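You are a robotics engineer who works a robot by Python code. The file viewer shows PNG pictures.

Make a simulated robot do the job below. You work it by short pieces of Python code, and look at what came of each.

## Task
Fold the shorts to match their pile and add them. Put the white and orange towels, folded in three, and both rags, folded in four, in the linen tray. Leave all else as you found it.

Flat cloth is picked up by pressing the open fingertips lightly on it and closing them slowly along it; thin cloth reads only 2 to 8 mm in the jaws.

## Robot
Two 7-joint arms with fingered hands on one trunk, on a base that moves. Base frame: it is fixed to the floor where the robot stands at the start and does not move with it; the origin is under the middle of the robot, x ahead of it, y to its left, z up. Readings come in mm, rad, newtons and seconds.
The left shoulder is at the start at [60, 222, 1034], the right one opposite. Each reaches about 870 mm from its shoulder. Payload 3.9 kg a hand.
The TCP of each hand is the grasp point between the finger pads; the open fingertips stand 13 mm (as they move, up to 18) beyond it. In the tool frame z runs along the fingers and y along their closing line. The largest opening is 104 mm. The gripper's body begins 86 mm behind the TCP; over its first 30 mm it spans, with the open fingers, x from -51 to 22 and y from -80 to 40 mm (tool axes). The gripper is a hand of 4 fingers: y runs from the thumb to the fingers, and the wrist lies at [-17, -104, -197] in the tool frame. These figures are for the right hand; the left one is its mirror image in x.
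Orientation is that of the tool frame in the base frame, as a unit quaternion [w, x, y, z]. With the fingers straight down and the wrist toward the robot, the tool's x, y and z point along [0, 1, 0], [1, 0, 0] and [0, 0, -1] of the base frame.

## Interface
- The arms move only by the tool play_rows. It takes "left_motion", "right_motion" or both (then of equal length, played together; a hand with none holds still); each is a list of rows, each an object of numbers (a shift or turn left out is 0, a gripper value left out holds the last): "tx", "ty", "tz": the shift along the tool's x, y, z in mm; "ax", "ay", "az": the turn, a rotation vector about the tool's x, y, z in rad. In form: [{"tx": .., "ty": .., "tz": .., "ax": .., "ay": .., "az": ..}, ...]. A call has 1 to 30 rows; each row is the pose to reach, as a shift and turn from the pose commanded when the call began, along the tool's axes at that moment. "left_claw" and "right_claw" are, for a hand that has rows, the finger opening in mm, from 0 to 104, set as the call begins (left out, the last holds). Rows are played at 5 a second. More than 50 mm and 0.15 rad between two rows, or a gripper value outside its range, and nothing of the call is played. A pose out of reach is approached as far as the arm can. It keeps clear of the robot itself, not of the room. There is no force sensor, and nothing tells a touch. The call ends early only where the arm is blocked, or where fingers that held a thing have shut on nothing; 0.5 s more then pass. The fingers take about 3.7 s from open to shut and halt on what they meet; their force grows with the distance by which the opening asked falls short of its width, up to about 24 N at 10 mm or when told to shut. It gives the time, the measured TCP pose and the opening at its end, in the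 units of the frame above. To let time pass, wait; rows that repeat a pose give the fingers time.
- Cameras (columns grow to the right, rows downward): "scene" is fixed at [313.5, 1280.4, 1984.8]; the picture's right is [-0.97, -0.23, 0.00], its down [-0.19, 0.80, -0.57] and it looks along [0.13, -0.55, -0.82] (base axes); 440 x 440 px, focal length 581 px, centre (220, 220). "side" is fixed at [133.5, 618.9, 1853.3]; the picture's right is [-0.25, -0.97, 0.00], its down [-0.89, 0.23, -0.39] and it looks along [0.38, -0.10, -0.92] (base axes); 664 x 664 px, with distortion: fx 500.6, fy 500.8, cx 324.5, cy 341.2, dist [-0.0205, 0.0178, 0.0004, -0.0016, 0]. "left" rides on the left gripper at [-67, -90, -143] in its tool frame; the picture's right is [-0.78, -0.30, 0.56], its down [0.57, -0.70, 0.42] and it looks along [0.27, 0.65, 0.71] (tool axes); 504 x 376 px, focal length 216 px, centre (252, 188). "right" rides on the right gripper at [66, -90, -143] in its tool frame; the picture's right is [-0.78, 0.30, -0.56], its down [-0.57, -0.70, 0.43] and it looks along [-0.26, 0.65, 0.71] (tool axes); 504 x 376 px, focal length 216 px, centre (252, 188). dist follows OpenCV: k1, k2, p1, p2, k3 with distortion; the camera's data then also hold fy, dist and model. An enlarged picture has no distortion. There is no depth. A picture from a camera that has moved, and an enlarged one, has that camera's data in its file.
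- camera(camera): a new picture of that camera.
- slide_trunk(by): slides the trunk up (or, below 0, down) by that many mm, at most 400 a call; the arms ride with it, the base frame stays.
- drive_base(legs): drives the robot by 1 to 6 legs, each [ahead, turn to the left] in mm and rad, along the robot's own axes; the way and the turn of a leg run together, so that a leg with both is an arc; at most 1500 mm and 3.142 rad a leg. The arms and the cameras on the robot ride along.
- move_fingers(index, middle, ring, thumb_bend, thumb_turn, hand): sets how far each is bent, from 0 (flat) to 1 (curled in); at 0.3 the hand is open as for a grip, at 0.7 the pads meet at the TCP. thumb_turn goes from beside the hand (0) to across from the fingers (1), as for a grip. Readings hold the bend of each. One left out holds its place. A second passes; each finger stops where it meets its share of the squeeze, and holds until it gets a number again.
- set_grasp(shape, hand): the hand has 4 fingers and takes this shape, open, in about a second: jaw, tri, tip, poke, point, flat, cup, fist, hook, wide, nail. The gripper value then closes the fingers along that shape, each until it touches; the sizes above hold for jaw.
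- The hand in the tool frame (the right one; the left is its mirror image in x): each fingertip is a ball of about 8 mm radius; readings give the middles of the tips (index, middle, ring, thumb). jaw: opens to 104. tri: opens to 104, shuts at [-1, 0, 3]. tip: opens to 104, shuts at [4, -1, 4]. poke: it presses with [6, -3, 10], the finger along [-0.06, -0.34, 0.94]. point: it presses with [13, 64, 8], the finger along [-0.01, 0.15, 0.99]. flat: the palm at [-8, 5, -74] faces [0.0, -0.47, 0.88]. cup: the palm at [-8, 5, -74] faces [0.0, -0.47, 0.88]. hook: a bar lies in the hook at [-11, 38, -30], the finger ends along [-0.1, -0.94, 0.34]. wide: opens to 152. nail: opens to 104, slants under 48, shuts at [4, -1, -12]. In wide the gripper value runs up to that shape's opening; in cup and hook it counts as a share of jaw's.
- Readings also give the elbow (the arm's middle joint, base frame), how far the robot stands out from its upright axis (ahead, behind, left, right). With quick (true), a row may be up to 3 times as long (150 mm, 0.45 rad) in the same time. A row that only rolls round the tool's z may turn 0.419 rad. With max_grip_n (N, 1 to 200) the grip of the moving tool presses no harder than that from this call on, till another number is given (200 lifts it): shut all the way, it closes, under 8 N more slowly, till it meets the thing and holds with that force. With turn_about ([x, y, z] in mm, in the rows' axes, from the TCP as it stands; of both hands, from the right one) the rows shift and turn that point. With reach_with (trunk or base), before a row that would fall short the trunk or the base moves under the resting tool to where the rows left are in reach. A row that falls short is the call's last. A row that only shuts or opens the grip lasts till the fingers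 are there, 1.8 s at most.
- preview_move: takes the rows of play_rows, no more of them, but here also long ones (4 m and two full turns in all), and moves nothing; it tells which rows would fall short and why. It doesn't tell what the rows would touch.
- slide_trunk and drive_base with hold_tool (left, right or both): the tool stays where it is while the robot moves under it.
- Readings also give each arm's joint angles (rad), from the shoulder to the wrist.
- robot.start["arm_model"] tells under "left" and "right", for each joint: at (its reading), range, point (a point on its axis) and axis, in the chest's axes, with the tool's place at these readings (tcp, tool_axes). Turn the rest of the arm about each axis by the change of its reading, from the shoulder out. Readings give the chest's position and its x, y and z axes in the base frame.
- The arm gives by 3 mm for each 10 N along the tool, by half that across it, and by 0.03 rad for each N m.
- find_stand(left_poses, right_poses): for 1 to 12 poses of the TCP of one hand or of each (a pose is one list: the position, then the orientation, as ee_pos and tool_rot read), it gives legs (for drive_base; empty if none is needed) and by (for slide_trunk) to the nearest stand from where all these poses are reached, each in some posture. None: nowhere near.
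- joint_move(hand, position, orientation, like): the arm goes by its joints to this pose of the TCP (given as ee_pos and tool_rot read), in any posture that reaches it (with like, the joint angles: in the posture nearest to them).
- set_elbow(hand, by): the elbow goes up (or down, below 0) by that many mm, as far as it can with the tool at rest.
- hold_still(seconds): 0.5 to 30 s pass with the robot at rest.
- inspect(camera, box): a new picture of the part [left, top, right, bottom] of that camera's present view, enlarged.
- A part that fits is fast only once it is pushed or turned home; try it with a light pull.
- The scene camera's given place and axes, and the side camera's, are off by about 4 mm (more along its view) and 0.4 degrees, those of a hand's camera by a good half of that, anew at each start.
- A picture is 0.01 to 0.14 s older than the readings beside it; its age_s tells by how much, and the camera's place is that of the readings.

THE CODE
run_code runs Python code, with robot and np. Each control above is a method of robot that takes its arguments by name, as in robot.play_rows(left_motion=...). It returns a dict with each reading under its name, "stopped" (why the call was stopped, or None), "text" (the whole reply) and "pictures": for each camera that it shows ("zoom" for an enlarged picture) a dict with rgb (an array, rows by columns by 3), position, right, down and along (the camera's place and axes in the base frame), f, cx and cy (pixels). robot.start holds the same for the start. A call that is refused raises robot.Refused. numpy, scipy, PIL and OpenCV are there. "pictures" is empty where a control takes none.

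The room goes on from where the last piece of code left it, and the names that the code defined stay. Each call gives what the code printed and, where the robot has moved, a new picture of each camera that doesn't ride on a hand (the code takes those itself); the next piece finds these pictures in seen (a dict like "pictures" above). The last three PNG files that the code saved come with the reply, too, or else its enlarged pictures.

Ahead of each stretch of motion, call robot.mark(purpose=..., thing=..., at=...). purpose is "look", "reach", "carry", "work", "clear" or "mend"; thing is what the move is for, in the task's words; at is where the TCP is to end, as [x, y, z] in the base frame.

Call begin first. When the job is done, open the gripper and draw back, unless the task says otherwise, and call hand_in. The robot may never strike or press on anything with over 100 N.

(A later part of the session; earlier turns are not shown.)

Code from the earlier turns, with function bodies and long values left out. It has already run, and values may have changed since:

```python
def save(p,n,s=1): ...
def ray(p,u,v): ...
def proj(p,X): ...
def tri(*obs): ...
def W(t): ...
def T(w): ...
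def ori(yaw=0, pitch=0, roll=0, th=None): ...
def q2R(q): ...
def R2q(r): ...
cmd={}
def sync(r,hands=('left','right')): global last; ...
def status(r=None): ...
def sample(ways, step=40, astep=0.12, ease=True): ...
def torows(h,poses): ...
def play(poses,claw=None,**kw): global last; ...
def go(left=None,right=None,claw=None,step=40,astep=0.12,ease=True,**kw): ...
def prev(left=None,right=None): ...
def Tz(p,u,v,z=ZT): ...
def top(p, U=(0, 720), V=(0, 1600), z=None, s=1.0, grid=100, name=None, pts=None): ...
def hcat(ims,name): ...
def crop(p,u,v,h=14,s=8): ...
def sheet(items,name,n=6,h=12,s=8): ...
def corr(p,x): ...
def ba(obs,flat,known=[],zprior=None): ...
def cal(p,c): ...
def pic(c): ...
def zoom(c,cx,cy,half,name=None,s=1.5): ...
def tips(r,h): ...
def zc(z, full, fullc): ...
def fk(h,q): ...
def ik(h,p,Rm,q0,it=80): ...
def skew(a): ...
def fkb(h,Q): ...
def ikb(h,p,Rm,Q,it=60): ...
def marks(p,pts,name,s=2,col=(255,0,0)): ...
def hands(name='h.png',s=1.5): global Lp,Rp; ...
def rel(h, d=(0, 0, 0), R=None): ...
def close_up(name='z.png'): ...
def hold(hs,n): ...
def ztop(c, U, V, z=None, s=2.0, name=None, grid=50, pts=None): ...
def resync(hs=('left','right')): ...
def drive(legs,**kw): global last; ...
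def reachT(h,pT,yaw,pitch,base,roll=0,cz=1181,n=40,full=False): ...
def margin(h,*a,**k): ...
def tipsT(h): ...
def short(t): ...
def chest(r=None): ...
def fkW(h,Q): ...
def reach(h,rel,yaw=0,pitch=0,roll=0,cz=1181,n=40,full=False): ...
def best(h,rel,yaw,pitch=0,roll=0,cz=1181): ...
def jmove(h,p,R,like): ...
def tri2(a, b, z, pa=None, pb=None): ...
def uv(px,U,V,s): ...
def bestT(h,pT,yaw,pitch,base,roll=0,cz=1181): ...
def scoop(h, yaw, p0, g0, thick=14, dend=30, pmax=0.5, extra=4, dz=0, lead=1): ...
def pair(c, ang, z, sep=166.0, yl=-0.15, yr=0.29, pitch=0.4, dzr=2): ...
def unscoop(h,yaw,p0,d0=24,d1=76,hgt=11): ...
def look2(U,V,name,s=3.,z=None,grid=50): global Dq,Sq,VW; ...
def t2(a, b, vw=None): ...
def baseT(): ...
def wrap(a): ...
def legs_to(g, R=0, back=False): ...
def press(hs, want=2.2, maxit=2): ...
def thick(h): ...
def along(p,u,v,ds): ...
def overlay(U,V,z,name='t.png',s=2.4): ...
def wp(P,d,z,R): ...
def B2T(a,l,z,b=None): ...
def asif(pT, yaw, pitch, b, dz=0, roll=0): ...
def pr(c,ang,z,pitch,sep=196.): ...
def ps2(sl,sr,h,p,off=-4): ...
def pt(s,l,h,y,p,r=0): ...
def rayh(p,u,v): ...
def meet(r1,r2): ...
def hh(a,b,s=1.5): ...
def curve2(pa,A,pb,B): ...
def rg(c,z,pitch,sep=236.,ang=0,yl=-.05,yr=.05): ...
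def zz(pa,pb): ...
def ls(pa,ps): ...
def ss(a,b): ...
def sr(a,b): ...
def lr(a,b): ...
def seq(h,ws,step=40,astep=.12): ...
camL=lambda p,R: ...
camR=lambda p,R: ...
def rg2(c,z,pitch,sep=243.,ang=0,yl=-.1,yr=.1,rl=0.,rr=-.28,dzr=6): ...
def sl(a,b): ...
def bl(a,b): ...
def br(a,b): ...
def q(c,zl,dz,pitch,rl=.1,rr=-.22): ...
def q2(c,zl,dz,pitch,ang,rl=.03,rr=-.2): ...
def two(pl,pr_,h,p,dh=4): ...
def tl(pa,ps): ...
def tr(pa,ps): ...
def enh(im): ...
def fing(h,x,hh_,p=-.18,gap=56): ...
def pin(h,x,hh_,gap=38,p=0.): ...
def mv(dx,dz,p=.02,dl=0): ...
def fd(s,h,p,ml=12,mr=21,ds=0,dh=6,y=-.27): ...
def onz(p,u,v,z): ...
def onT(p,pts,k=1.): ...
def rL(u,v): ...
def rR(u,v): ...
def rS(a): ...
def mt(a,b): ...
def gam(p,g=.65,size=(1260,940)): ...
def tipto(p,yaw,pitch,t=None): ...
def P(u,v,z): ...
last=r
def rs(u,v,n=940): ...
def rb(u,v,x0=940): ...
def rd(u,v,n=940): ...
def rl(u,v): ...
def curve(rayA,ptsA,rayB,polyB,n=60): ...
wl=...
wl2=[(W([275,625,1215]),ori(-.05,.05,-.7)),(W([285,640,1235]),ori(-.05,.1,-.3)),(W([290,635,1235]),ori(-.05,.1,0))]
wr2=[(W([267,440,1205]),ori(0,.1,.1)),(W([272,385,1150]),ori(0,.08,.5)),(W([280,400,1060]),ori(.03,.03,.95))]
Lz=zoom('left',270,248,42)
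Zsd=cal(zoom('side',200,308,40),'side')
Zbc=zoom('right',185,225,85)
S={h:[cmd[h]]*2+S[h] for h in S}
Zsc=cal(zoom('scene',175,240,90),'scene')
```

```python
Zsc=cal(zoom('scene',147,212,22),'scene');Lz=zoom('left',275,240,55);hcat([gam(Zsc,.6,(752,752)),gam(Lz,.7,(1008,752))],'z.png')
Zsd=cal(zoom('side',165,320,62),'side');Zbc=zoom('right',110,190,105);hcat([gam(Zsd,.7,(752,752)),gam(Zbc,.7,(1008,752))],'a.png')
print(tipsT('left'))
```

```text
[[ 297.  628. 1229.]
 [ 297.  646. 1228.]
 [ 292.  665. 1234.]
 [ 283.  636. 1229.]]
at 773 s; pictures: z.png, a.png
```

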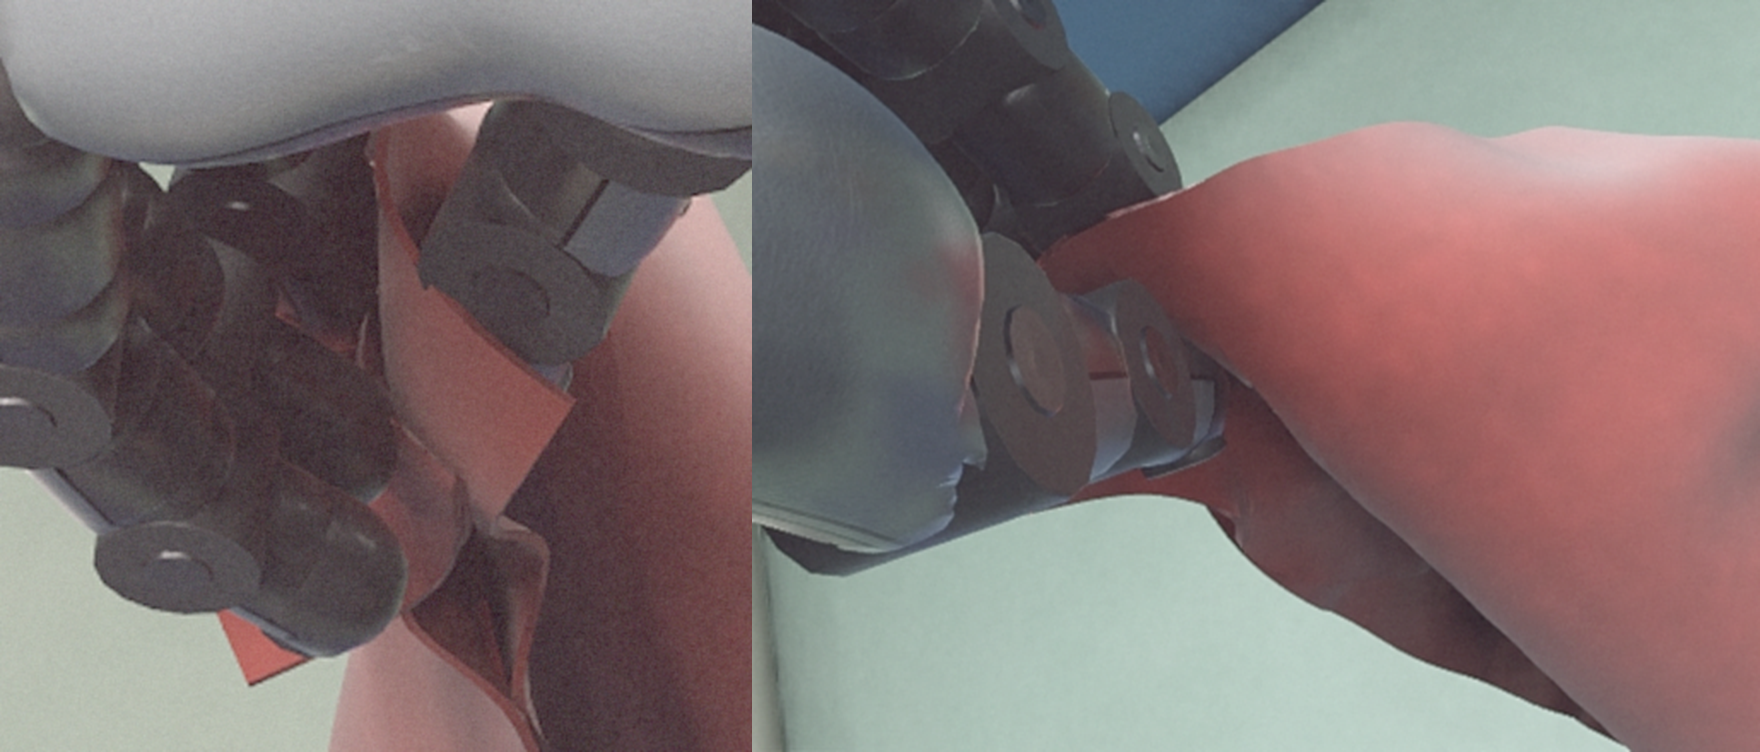

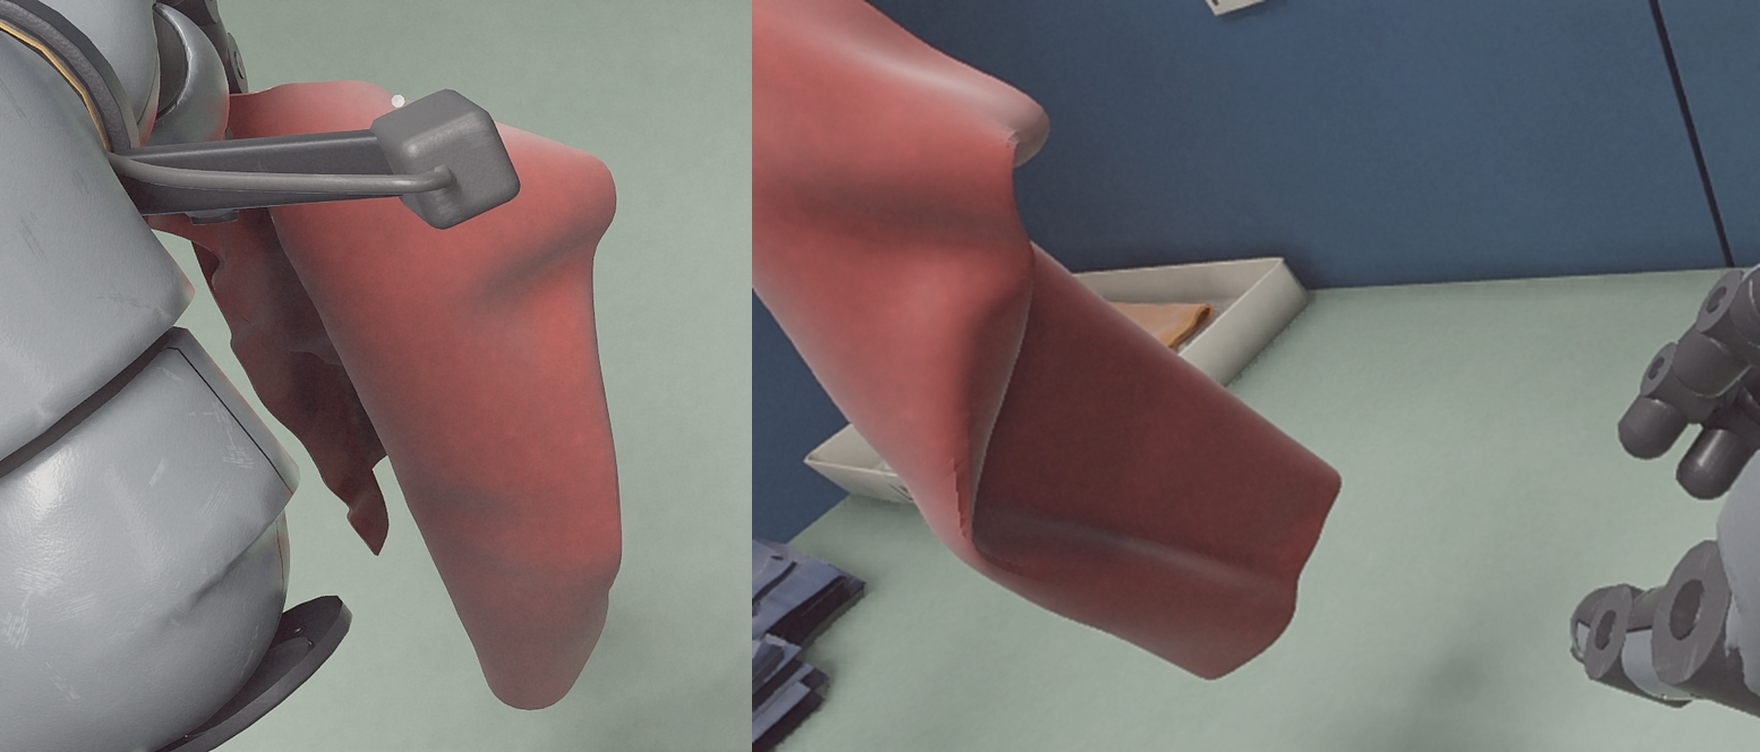

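```python
Zsc=cal(zoom('scene',160,275,30),'scene');Zsd=cal(zoom('side',165,335,30),'side')
hcat([gam(Zsc,.6,(900,900)),gam(Zsd,.6,(900,900))],'z.png')
def S2(a,b,n=900): return mt(rayh(Zsc,a[0]*440/n,a[1]*440/n),rayh(Zsd,(b[0]-n)*664/n,b[1]*664/n))
```

```text
at 773 s; pictures: z.png
```

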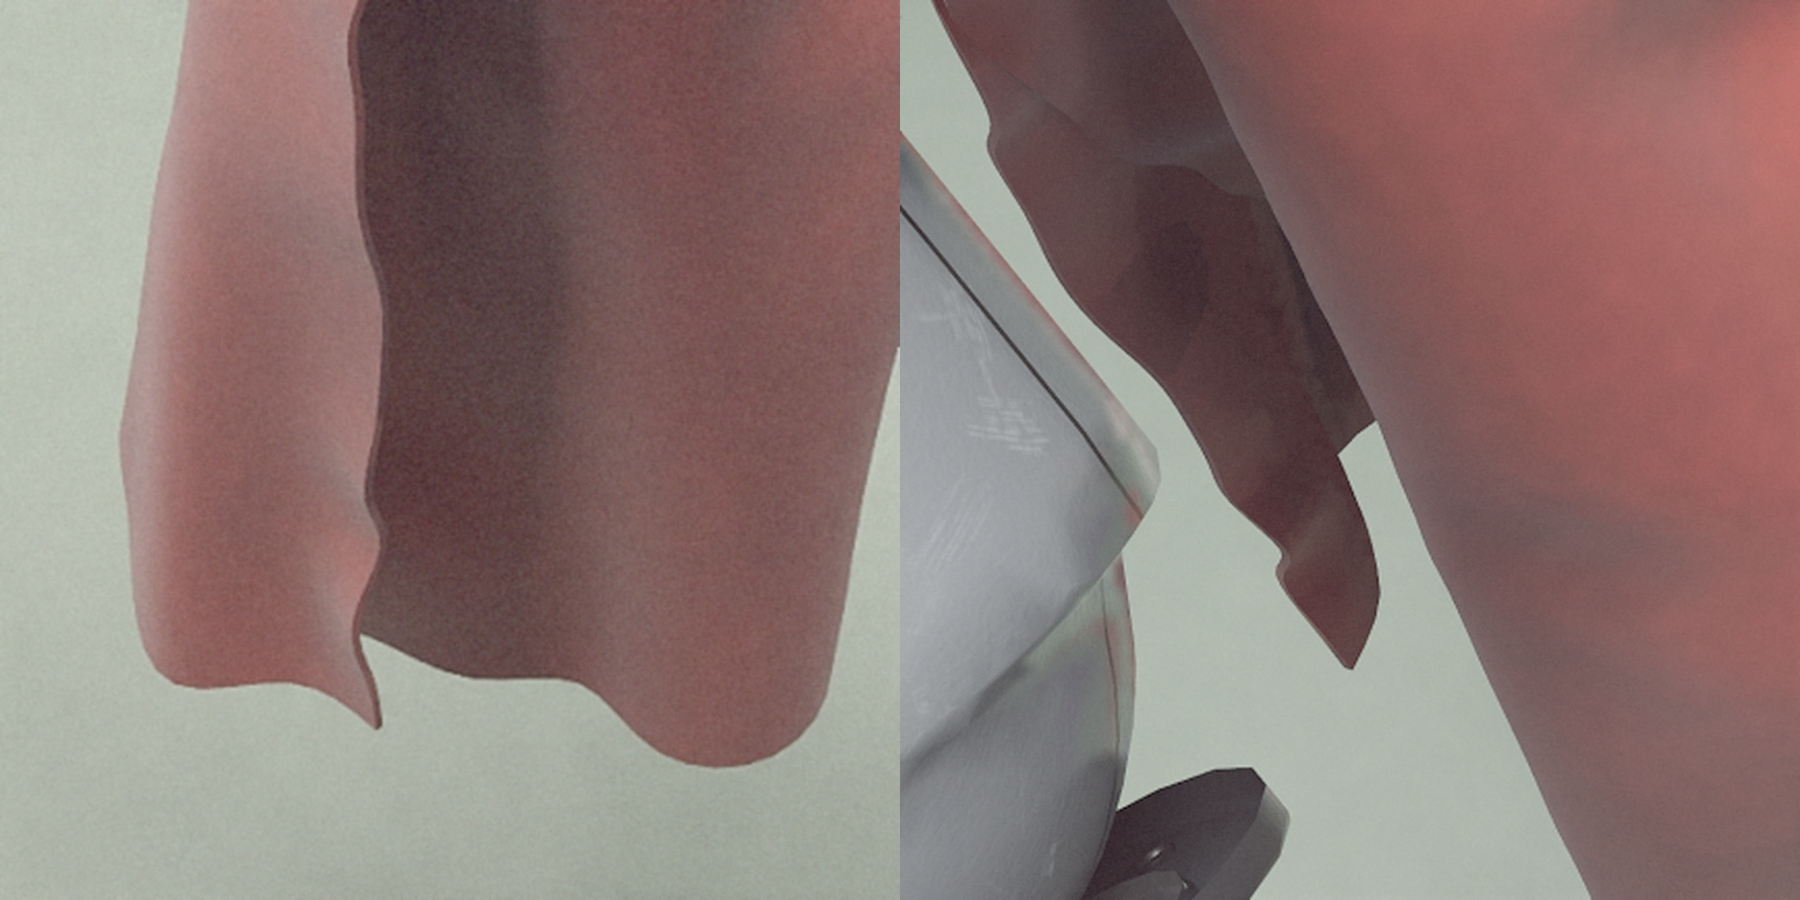

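```python
print(S2((378,728),(1352,668)),S2((356,635),(1278,572)),S2((380,535),(1283,552)),S2((368,495),(1222,490)),S2((383,290),(1075,300)))
print(T(np.array(Zsc['position'])),T(np.array(Zsd['position'])))
```

```text
(array([296., 661., 994.]), np.float64(0.1)) (array([ 297.,  661., 1022.]), np.float64(1.8)) (array([ 292.,  657., 1038.]), np.float64(1.0)) (array([ 292.,  659., 1054.]), np.float64(1.5)) (array([ 288.,  660., 1109.]), np.float64(7.7))
[ 131.79561632 1160.34382386 1987.18126796] [-141.29975107  525.62806375 1857.3975221 ]
at 773 s; pictures: none, as the robot has not moved
```

```python
def plan(dy,PL):
    yl=-.05+dy;c,s=np.cos(dy),np.sin(dy);off=np.array([5,26-16]);K=np.array([PL[0]+c*off[0]-s*off[1],PL[1]+s*off[0]+c*off[1],PL[2]-240+20])
    yr=dy+np.pi+.05;Rr=ori(yr,0,1.3);f=np.array([-np.sin(yr),np.cos(yr),0])
    wl=[(W([(290+PL[0])/2,(635+PL[1])/2,1210]),ori(-.05+dy/2,.1)),(W(PL),ori(yl,.1))]
    wr=[(W(K-f*170+[-60,-30,50]),ori(yr/2,0,1.15)),(W(K-f*60+[0,0,12]),Rr)]
    return wl,wr,(W(K),Rr)
for dy,PL in((-2.0,[190,620,1190]),(-2.3,[210,620,1190]),(-1.8,[180,620,1190])):
    wl,wr,K=plan(dy,PL);print(dy,T(K[0]).round(0),short(prev(wl+[wl[-1]],wr+[K])))
```

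```text
-2.0 [197. 611. 970.] every row is in reach
-2.3 [214. 610. 970.] every row is in reach
-1.8 [189. 613. 970.] every row is in reach
at 773 s; pictures: scene, side
```

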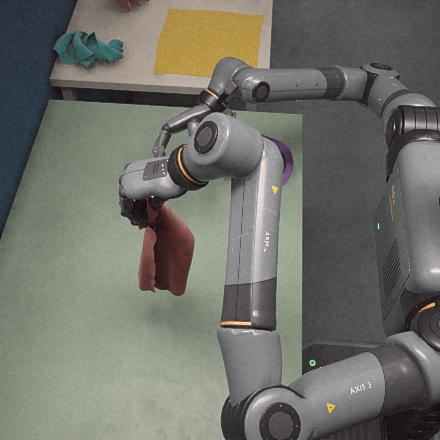

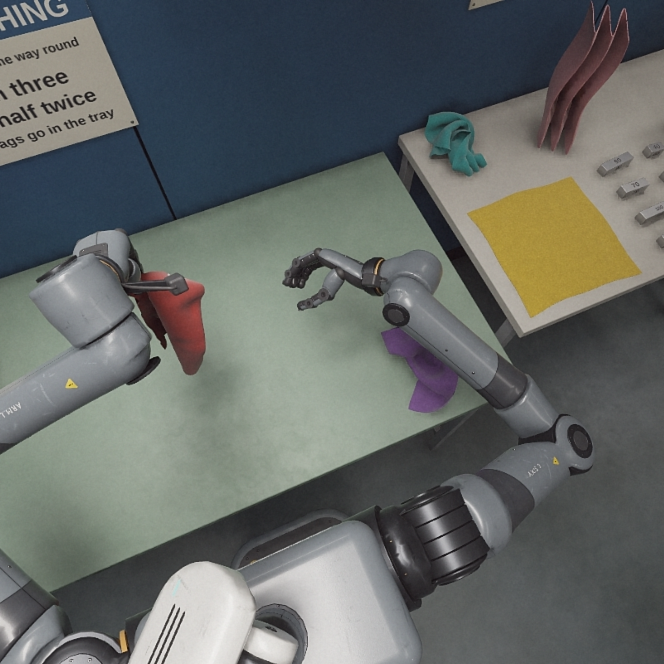

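```python
wl,wr,K=plan(-2.3,[228,620,1200]);f=K[1].apply([0,0,1])
wr[1]=(K[0]-f*75,K[1])
robot.mark(purpose='mend',thing='red rag',at=[float(x) for x in K[0]])
go(left=wl,right=wr,step=40,astep=.14);status();print(thick('left'),tipsT('right'))
hands('h.png')
```

```text
left T [ 229.1  620.5 1199.2] err [ 1.   0.7 -0.8] rot err 0.002 gap 0.0 elb [ 115.  918. 1212.] q [ 1.42  0.68 -0.58  1.49  2.24 -1.88 -0.93]
right T [289.1 564.4 999. ] err [ 0.7  0.3 -1.1] rot err 0.005 gap 35.2 elb [  36.  265. 1017.] q [ 0.7   0.56 -0.33  1.36  2.06 -1.49  0.15]
base [-250.  609.] -0.002 chest z 1182.7 t 776.6 stopped None
[1.7 4.1] [[ 300.  588. 1007.]
 [ 303.  585.  987.]
 [ 312.  578.  968.]
 [ 271.  546.  998.]]
at 778 s; pictures: scene, side, h.png
```

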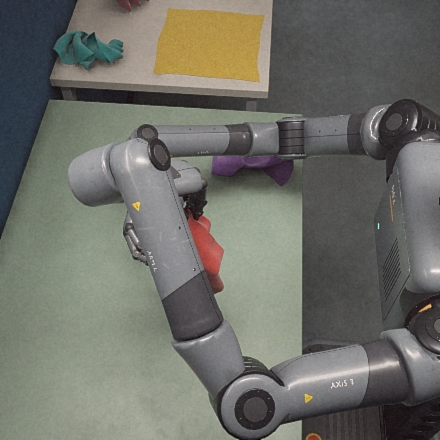

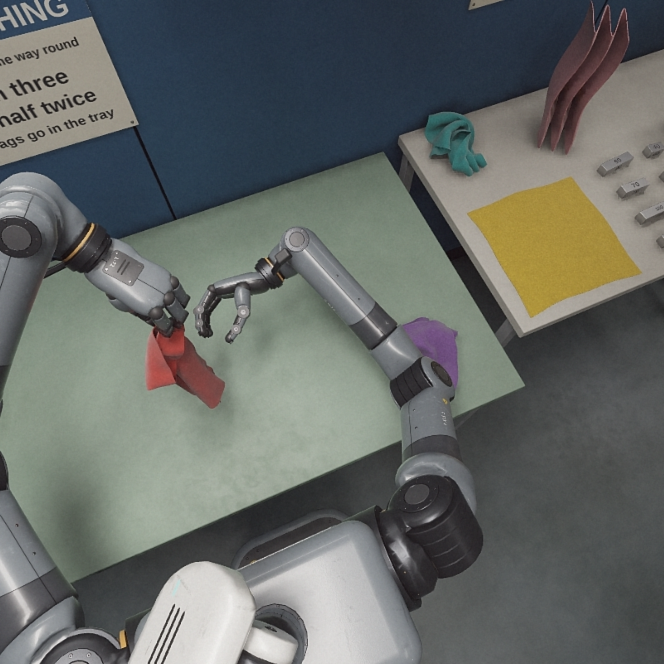

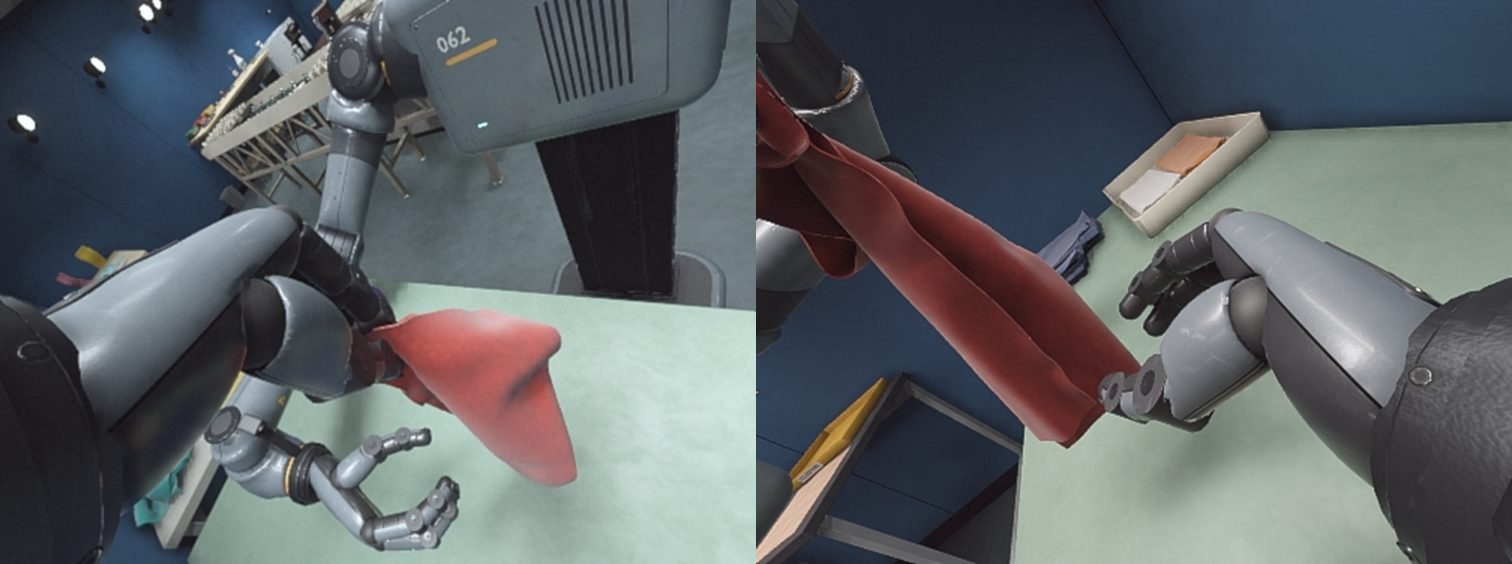

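```python
Zsd=cal(zoom('side',205,365,50),'side');Zbc=zoom('right',205,250,62)
hcat([gam(Zsd,.65,(752,752)),gam(Zbc,.6,(1008,752))],'z.png')
def DB(a,b): return mt(rayh(Zsd,a[0]*664/752,a[1]*664/752),rayh(Zbc,(b[0]-752)/2,b[1]/2))
```

```text
at 782 s; pictures: z.png
```

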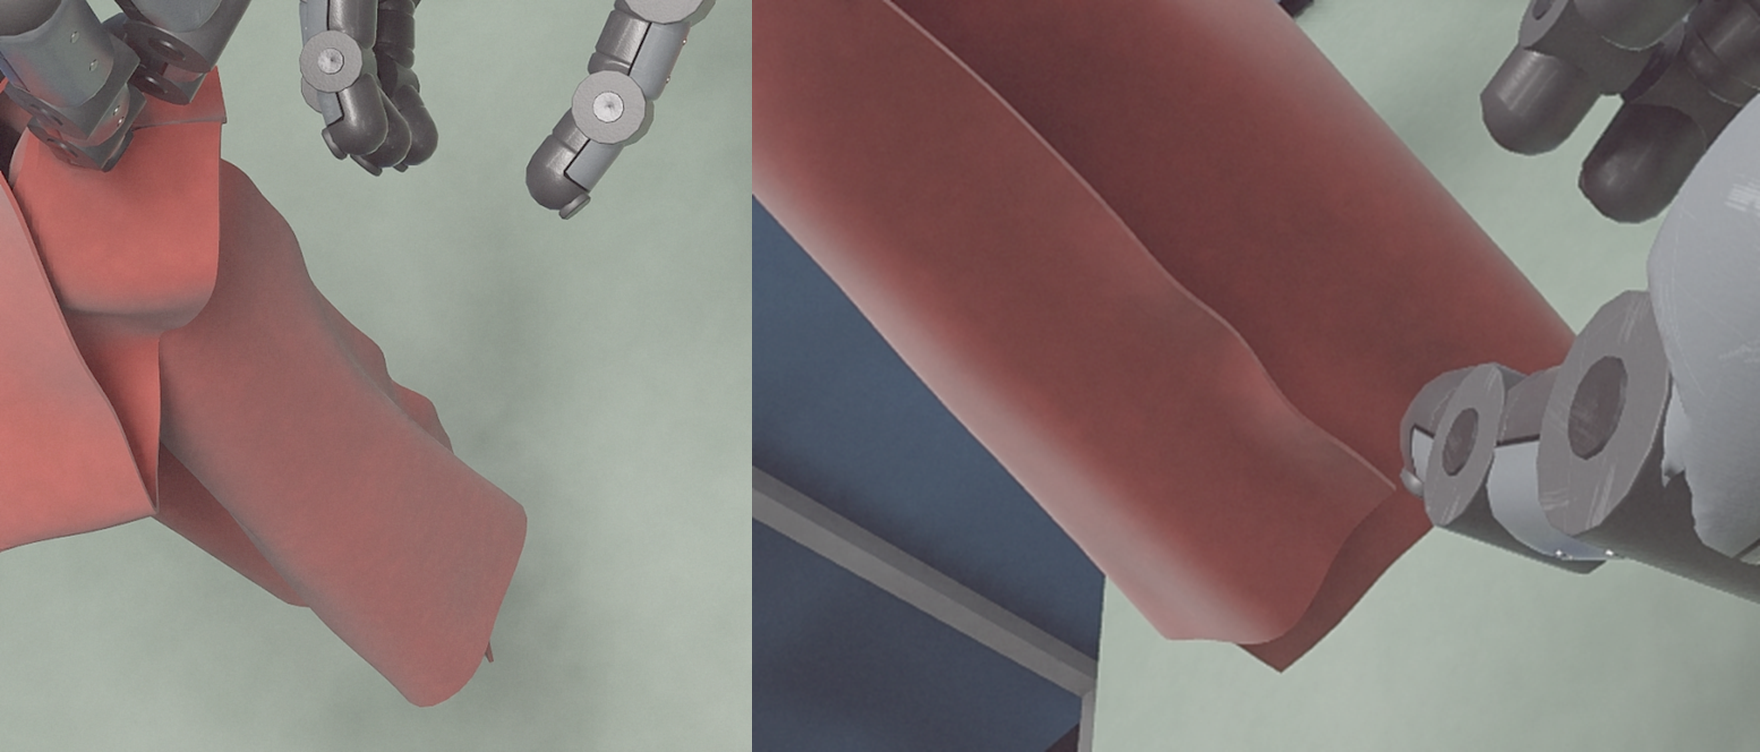

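```python
Kc=W([244.5,599.5,959.5]);print(proj(Zbc,[Kc])*2+[752,0])
o,d=rayh(Zbc,(1395-752)/2,490/2);print(T(o+d*np.dot(Kc-o,d)).round(0))
print(DB((432,395),(1285,400)),DB((385,360),(1235,330)),DB((452,450),(1395,490)),DB((490,660),(1281,671)),DB((525,512),(1290,632)))
```

```text
[[1430.73675631  438.18217775]]
[235. 595. 959.]
(array([234., 593., 987.]), np.float64(6.5)) (array([ 238.,  598., 1002.]), np.float64(1.4)) (array([231., 596., 956.]), np.float64(7.2)) (array([183., 606., 931.]), np.float64(5.4)) (array([207., 583., 957.]), np.float64(5.2))
at 782 s; pictures: none, as the robot has not moved
```

```python
Rr=ori(1.15,0,1.3)
w=[(W([268,573,992]),ori(1.05,0,1.3)),(W([243,585,985]),Rr),(W([225,593,981]),Rr)]
t=short(prev(None,w));print(t)
if t.startswith('every'):
    go(right=w,step=22);status();print(tipsT('right'))
    Zsd=cal(zoom('side',215,380,35),'side');Zbc=zoom('right',225,240,55)
    hcat([gam(Zsd,.65,(752,752)),gam(Zbc,.6,(1008,752))],'z.png')
```

```text
every row is in reach
left T [ 229.   620.4 1199.5] err [ 1.   0.6 -0.5] rot err 0.005 gap 0.0 elb [ 115.  918. 1212.] q [ 1.42  0.68 -0.58  1.49  2.24 -1.88 -0.93]
right T [225.5 592.8 979.9] err [ 0.5 -0.2 -1.1] rot err 0.007 gap 35.2 elb [  35.  283. 1004.] q [ 0.68  0.49 -0.4   1.4   2.09 -1.63  0.1 ]
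base [-250.  609.] -0.002 chest z 1182.7 t 788.1 stopped None
[[231. 618. 988.]
 [234. 616. 968.]
 [244. 612. 949.]
 [213. 570. 979.]]
at 789 s; pictures: scene, side, z.png
```

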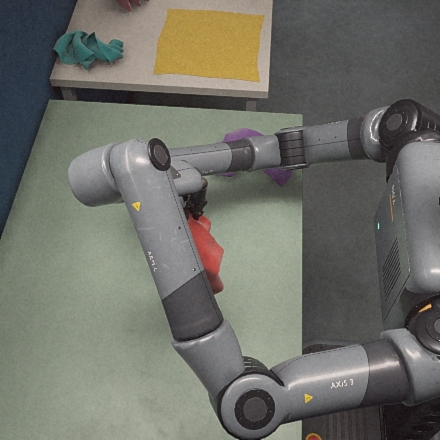

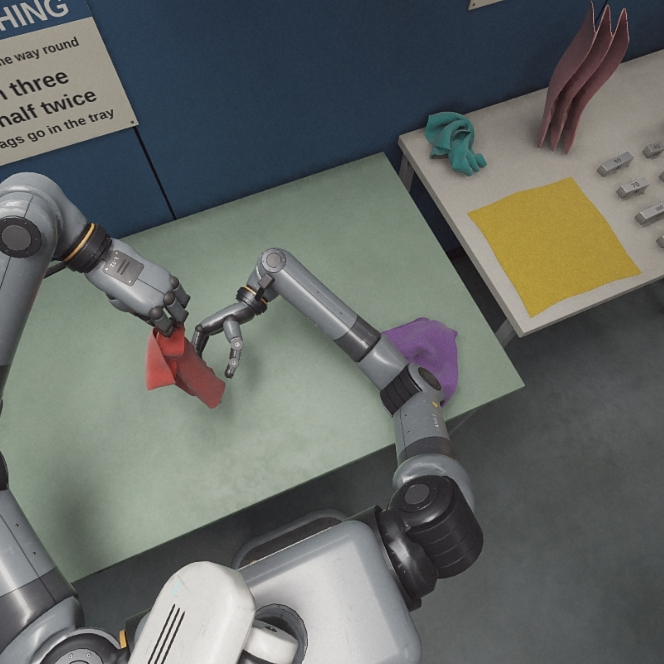

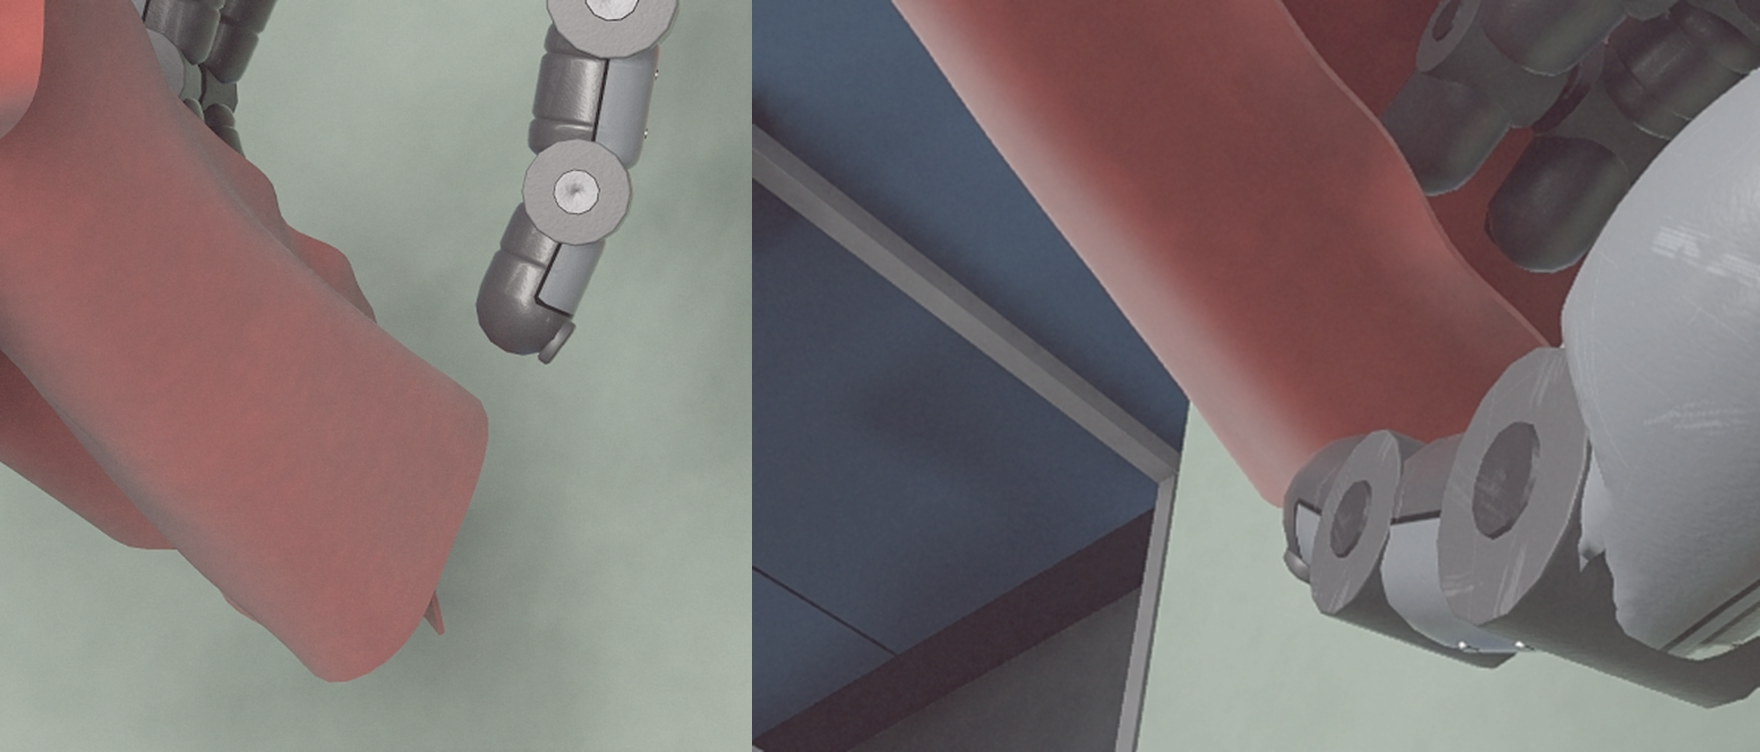

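```python
play({'right':[(W([223,593,981]),Rr)]*7},claw=dict(right=0));status();print(thick('right'))
Zsd=cal(zoom('side',215,380,35),'side');Zbc=zoom('right',225,240,55)
hcat([gam(Zsd,.65,(752,752)),gam(Zbc,.6,(1008,752))],'z.png')
```

```text
left T [ 229.1  620.5 1199.5] err [ 1.   0.7 -0.5] rot err 0.005 gap 0.0 elb [ 115.  918. 1212.] q [ 1.42  0.68 -0.58  1.49  2.24 -1.88 -0.93]
right T [223.5 592.8 980.5] err [ 0.6 -0.2 -0.5] rot err 0.007 gap 0.0 elb [  33.  281. 1003.] q [ 0.67  0.5  -0.4   1.42  2.09 -1.62  0.1 ]
base [-250.  609.] -0.002 chest z 1182.7 t 795.2 stopped None
[2.4 3.2]
at 796 s; pictures: scene, side, z.png
```

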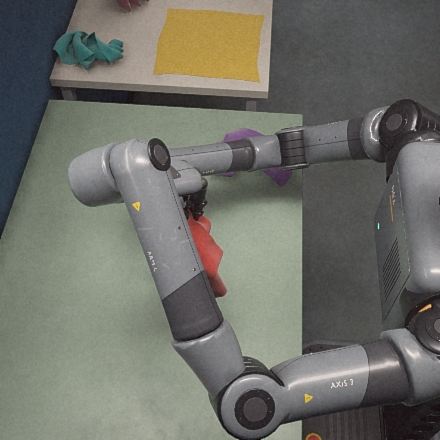

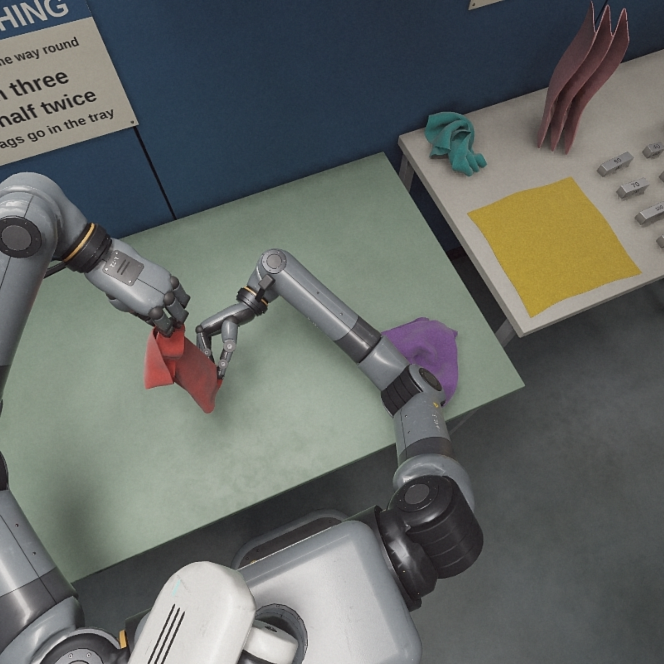

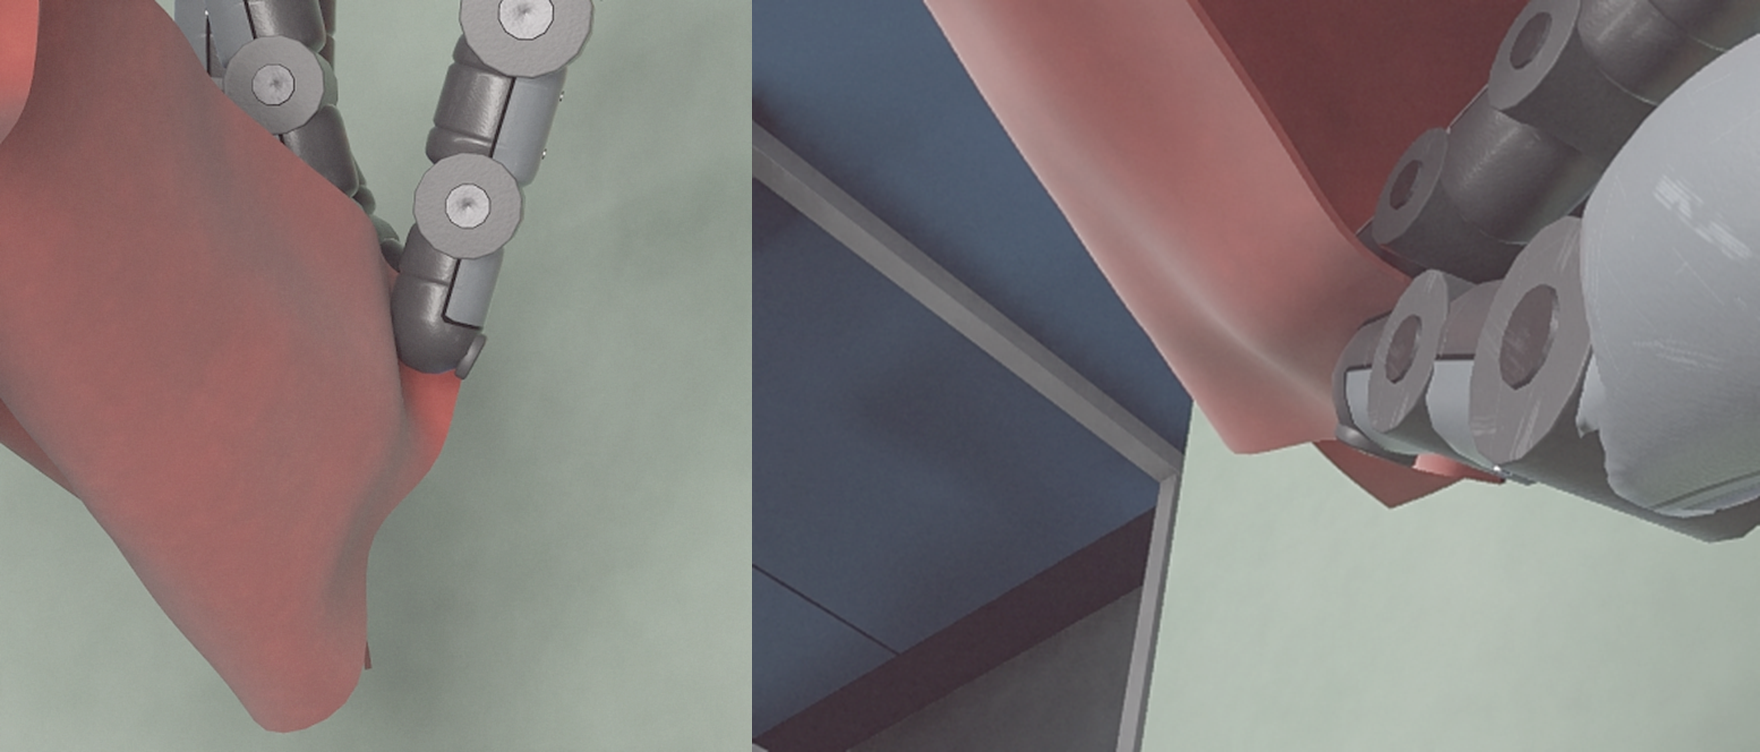

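```python
wl1=[(W([232,665,1180]),ori(-1.8,.1)),(W([245,715,1140]),ori(-1.2,.1))]
wr1=[(W([250,540,1040]),ori(.8,0,1.05)),(W([272,520,1135]),ori(.45,.05,.65))]
wl2=[(W([245,760,1150]),ori(-.9,.1,-.15)),(W([255,790,1100]),ori(-.45,.05,-.55)),(W([265,770,1030]),ori(-.1,0,-1.05))]
wr2=[(W([280,530,1190]),ori(.3,.08,.4)),(W([285,550,1225]),ori(.12,.1,.15)),(W([288,565,1235]),ori(.05,.1,0))]
t=short(prev(wl1+wl2,wr1+wr2));print(t)
S1=sample(dict(left=wl1,right=wr1),36,.14,True);print([(int(np.linalg.norm(camL(*a)-camR(*b))),int(np.linalg.norm(a[0]-b[0]))) for a,b in zip(S1['left'],S1['right'])])
if t.startswith('every'):
    play(S1)
    S=sample(dict(left=wl2,right=wr2),36,.14,True);S={h:[cmd[h]]*2+S[h] for h in S}
    print([int(np.linalg.norm(camL(*a)-camR(*b))) for a,b in zip(S['left'],S['right'])])
    play(S,claw=dict(left=34));status();print(thick('right'));hands('h.png')
```

```text
every row is in reach
[(380, 212), (386, 199), (392, 191), (398, 188), (396, 184), (384, 177), (371, 177), (359, 183), (349, 192), (344, 196)]
[344, 344, 338, 326, 314, 306, 300, 295, 291, 292, 297, 303, 311, 317, 320]
left T [ 265.3  770.9 1028.9] err [ 0.1  0.9 -1.1] rot err 0.005 gap 34.7 elb [-123. 1115. 1205.] q [ 0.35  1.65 -0.46  2.21  2.28 -0.35  0.46]
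right T [ 288.8  564.6 1234.3] err [ 0.9 -0.3 -0.7] rot err 0.004 gap 0.0 elb [  84.  240. 1256.] q [ 1.52  0.96 -0.82  2.08  1.2  -1.76  1.28]
base [-250.  609.] -0.002 chest z 1181.4 t 802.7 stopped None
[-1.5  0.1]
at 804 s; pictures: scene, side, h.png
```

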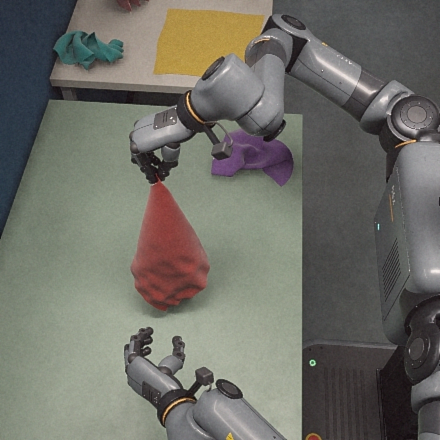

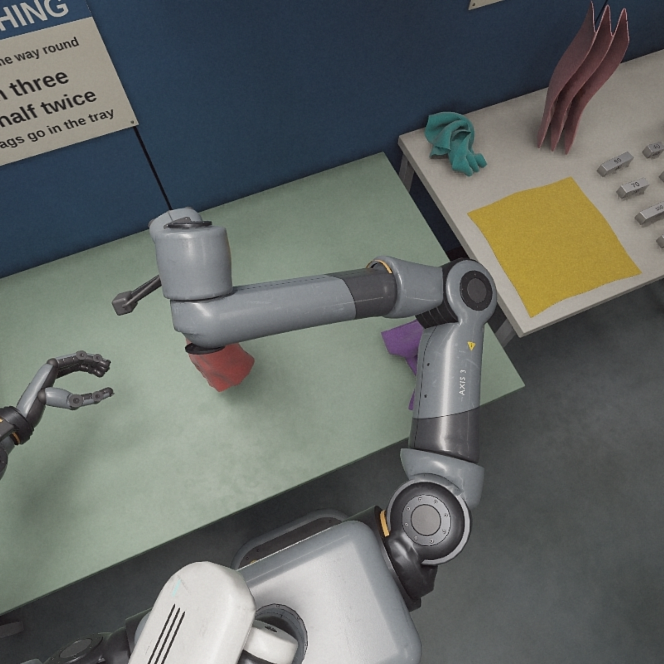

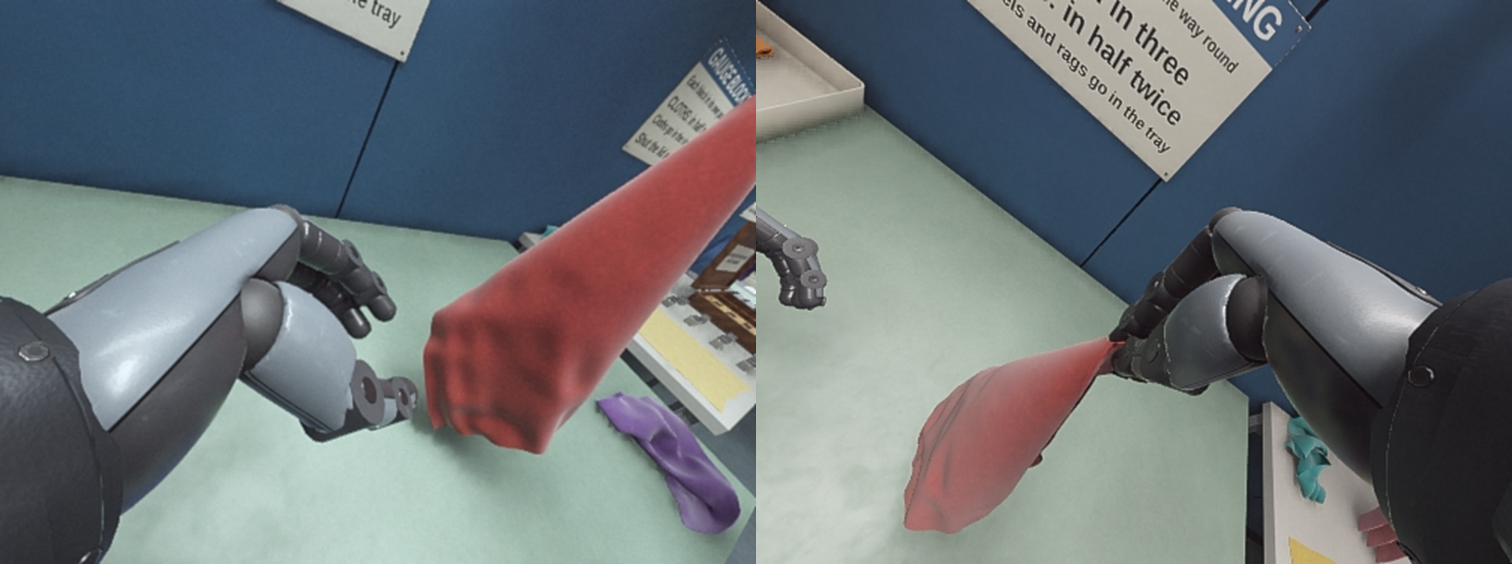

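```python
Zsc=cal(zoom('scene',170,240,80),'scene');Zbc=zoom('right',185,280,85)
hcat([gam(Zsc,.7,(752,752)),gam(Zbc,.65,(1008,752))],'z.png')
a=zoom('scene',158,175,18);b=zoom('right',243,238,26);hcat([gam(a,.6,(752,752)),gam(b,.6,(1008,752))],'a.png');print(last['right_fingertips'])
```

```text
[[6.5, 3.8, 4.3], [-11.2, 1.6, 5.1], [-29.4, 0.3, 0.9], [-0.1, -7.1, 4.0]]
at 807 s; pictures: z.png, a.png
```

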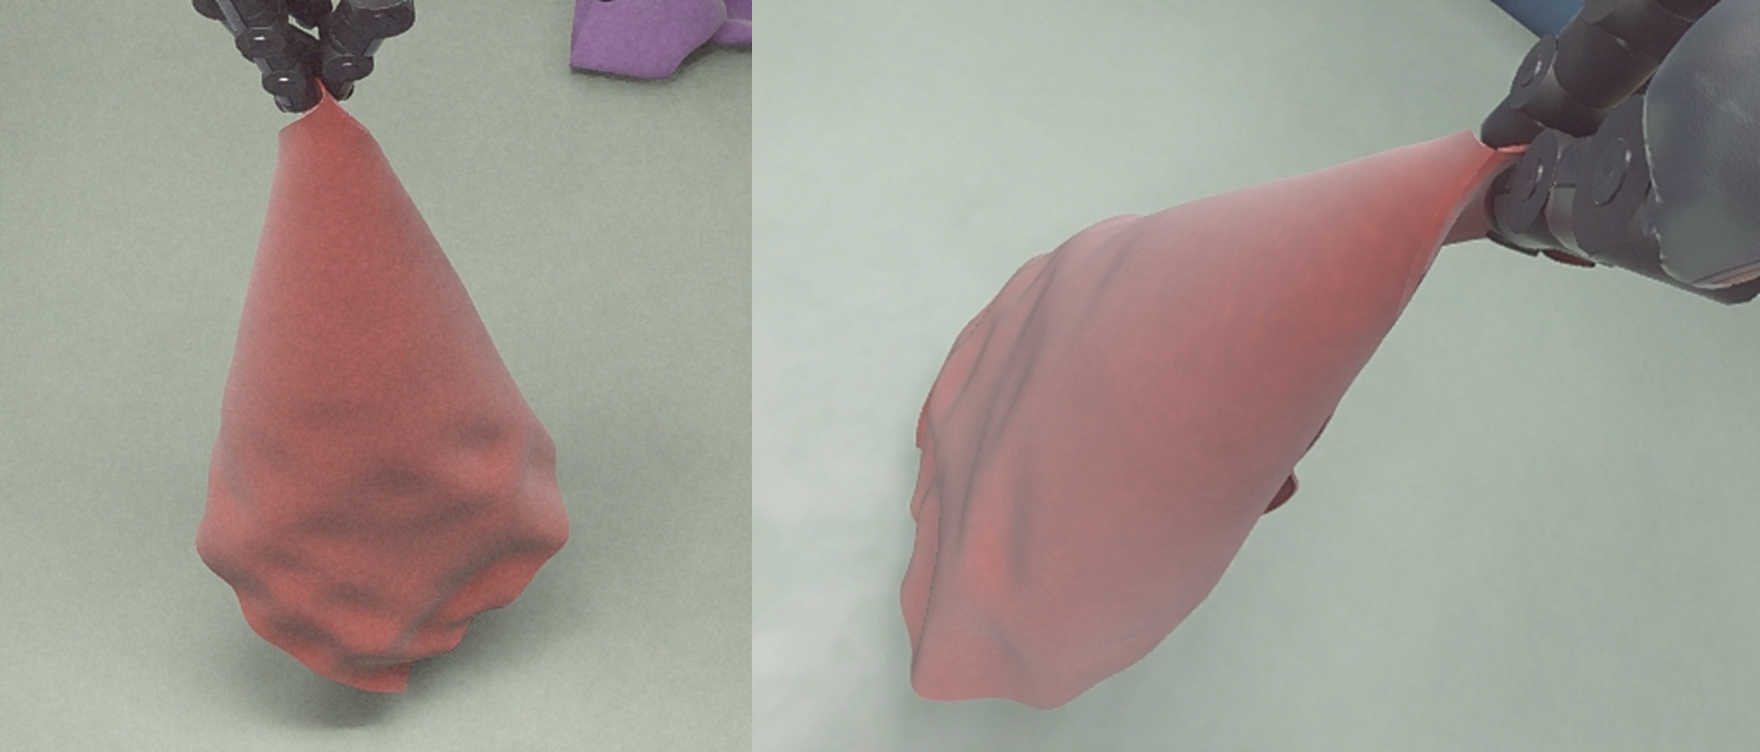

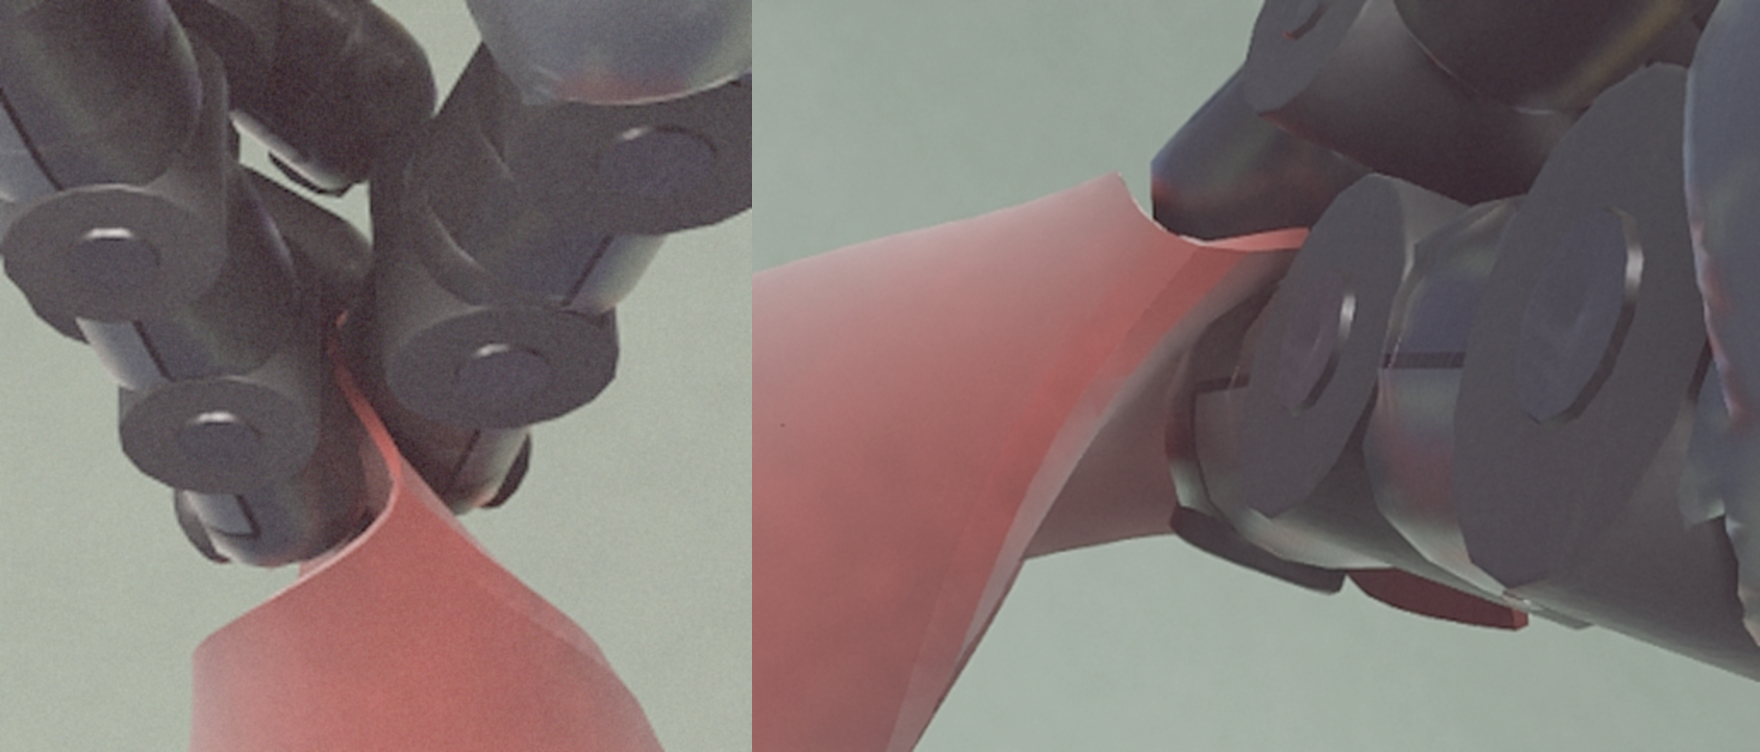

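```python
for yw_,ro in((.5,-.9),(.9,-.9),(.9,-.7),(1.3,-.6),(1.3,-.9),(.6,-1.2)):
    P_=(W([270,545,1215]),ori(yw_,.05,ro));print(yw_,ro,T(P_[0]+P_[1].apply([-17,-104,-197])).round(0),short(prev(None,[P_])))
```

```text
0.5 -0.9 [ 104.  618. 1345.] every row is in reach
0.9 -0.9 [  89.  548. 1345.] every row is in reach
0.9 -0.7 [ 111.  528. 1371.] every row is in reach
1.3 -0.6 [ 146.  463. 1382.] every row is in reach
1.3 -0.9 [ 102.  477. 1345.] every row is in reach
0.6 -1.2 [  80.  630. 1297.] every row is in reach
at 807 s; pictures: scene, side
```

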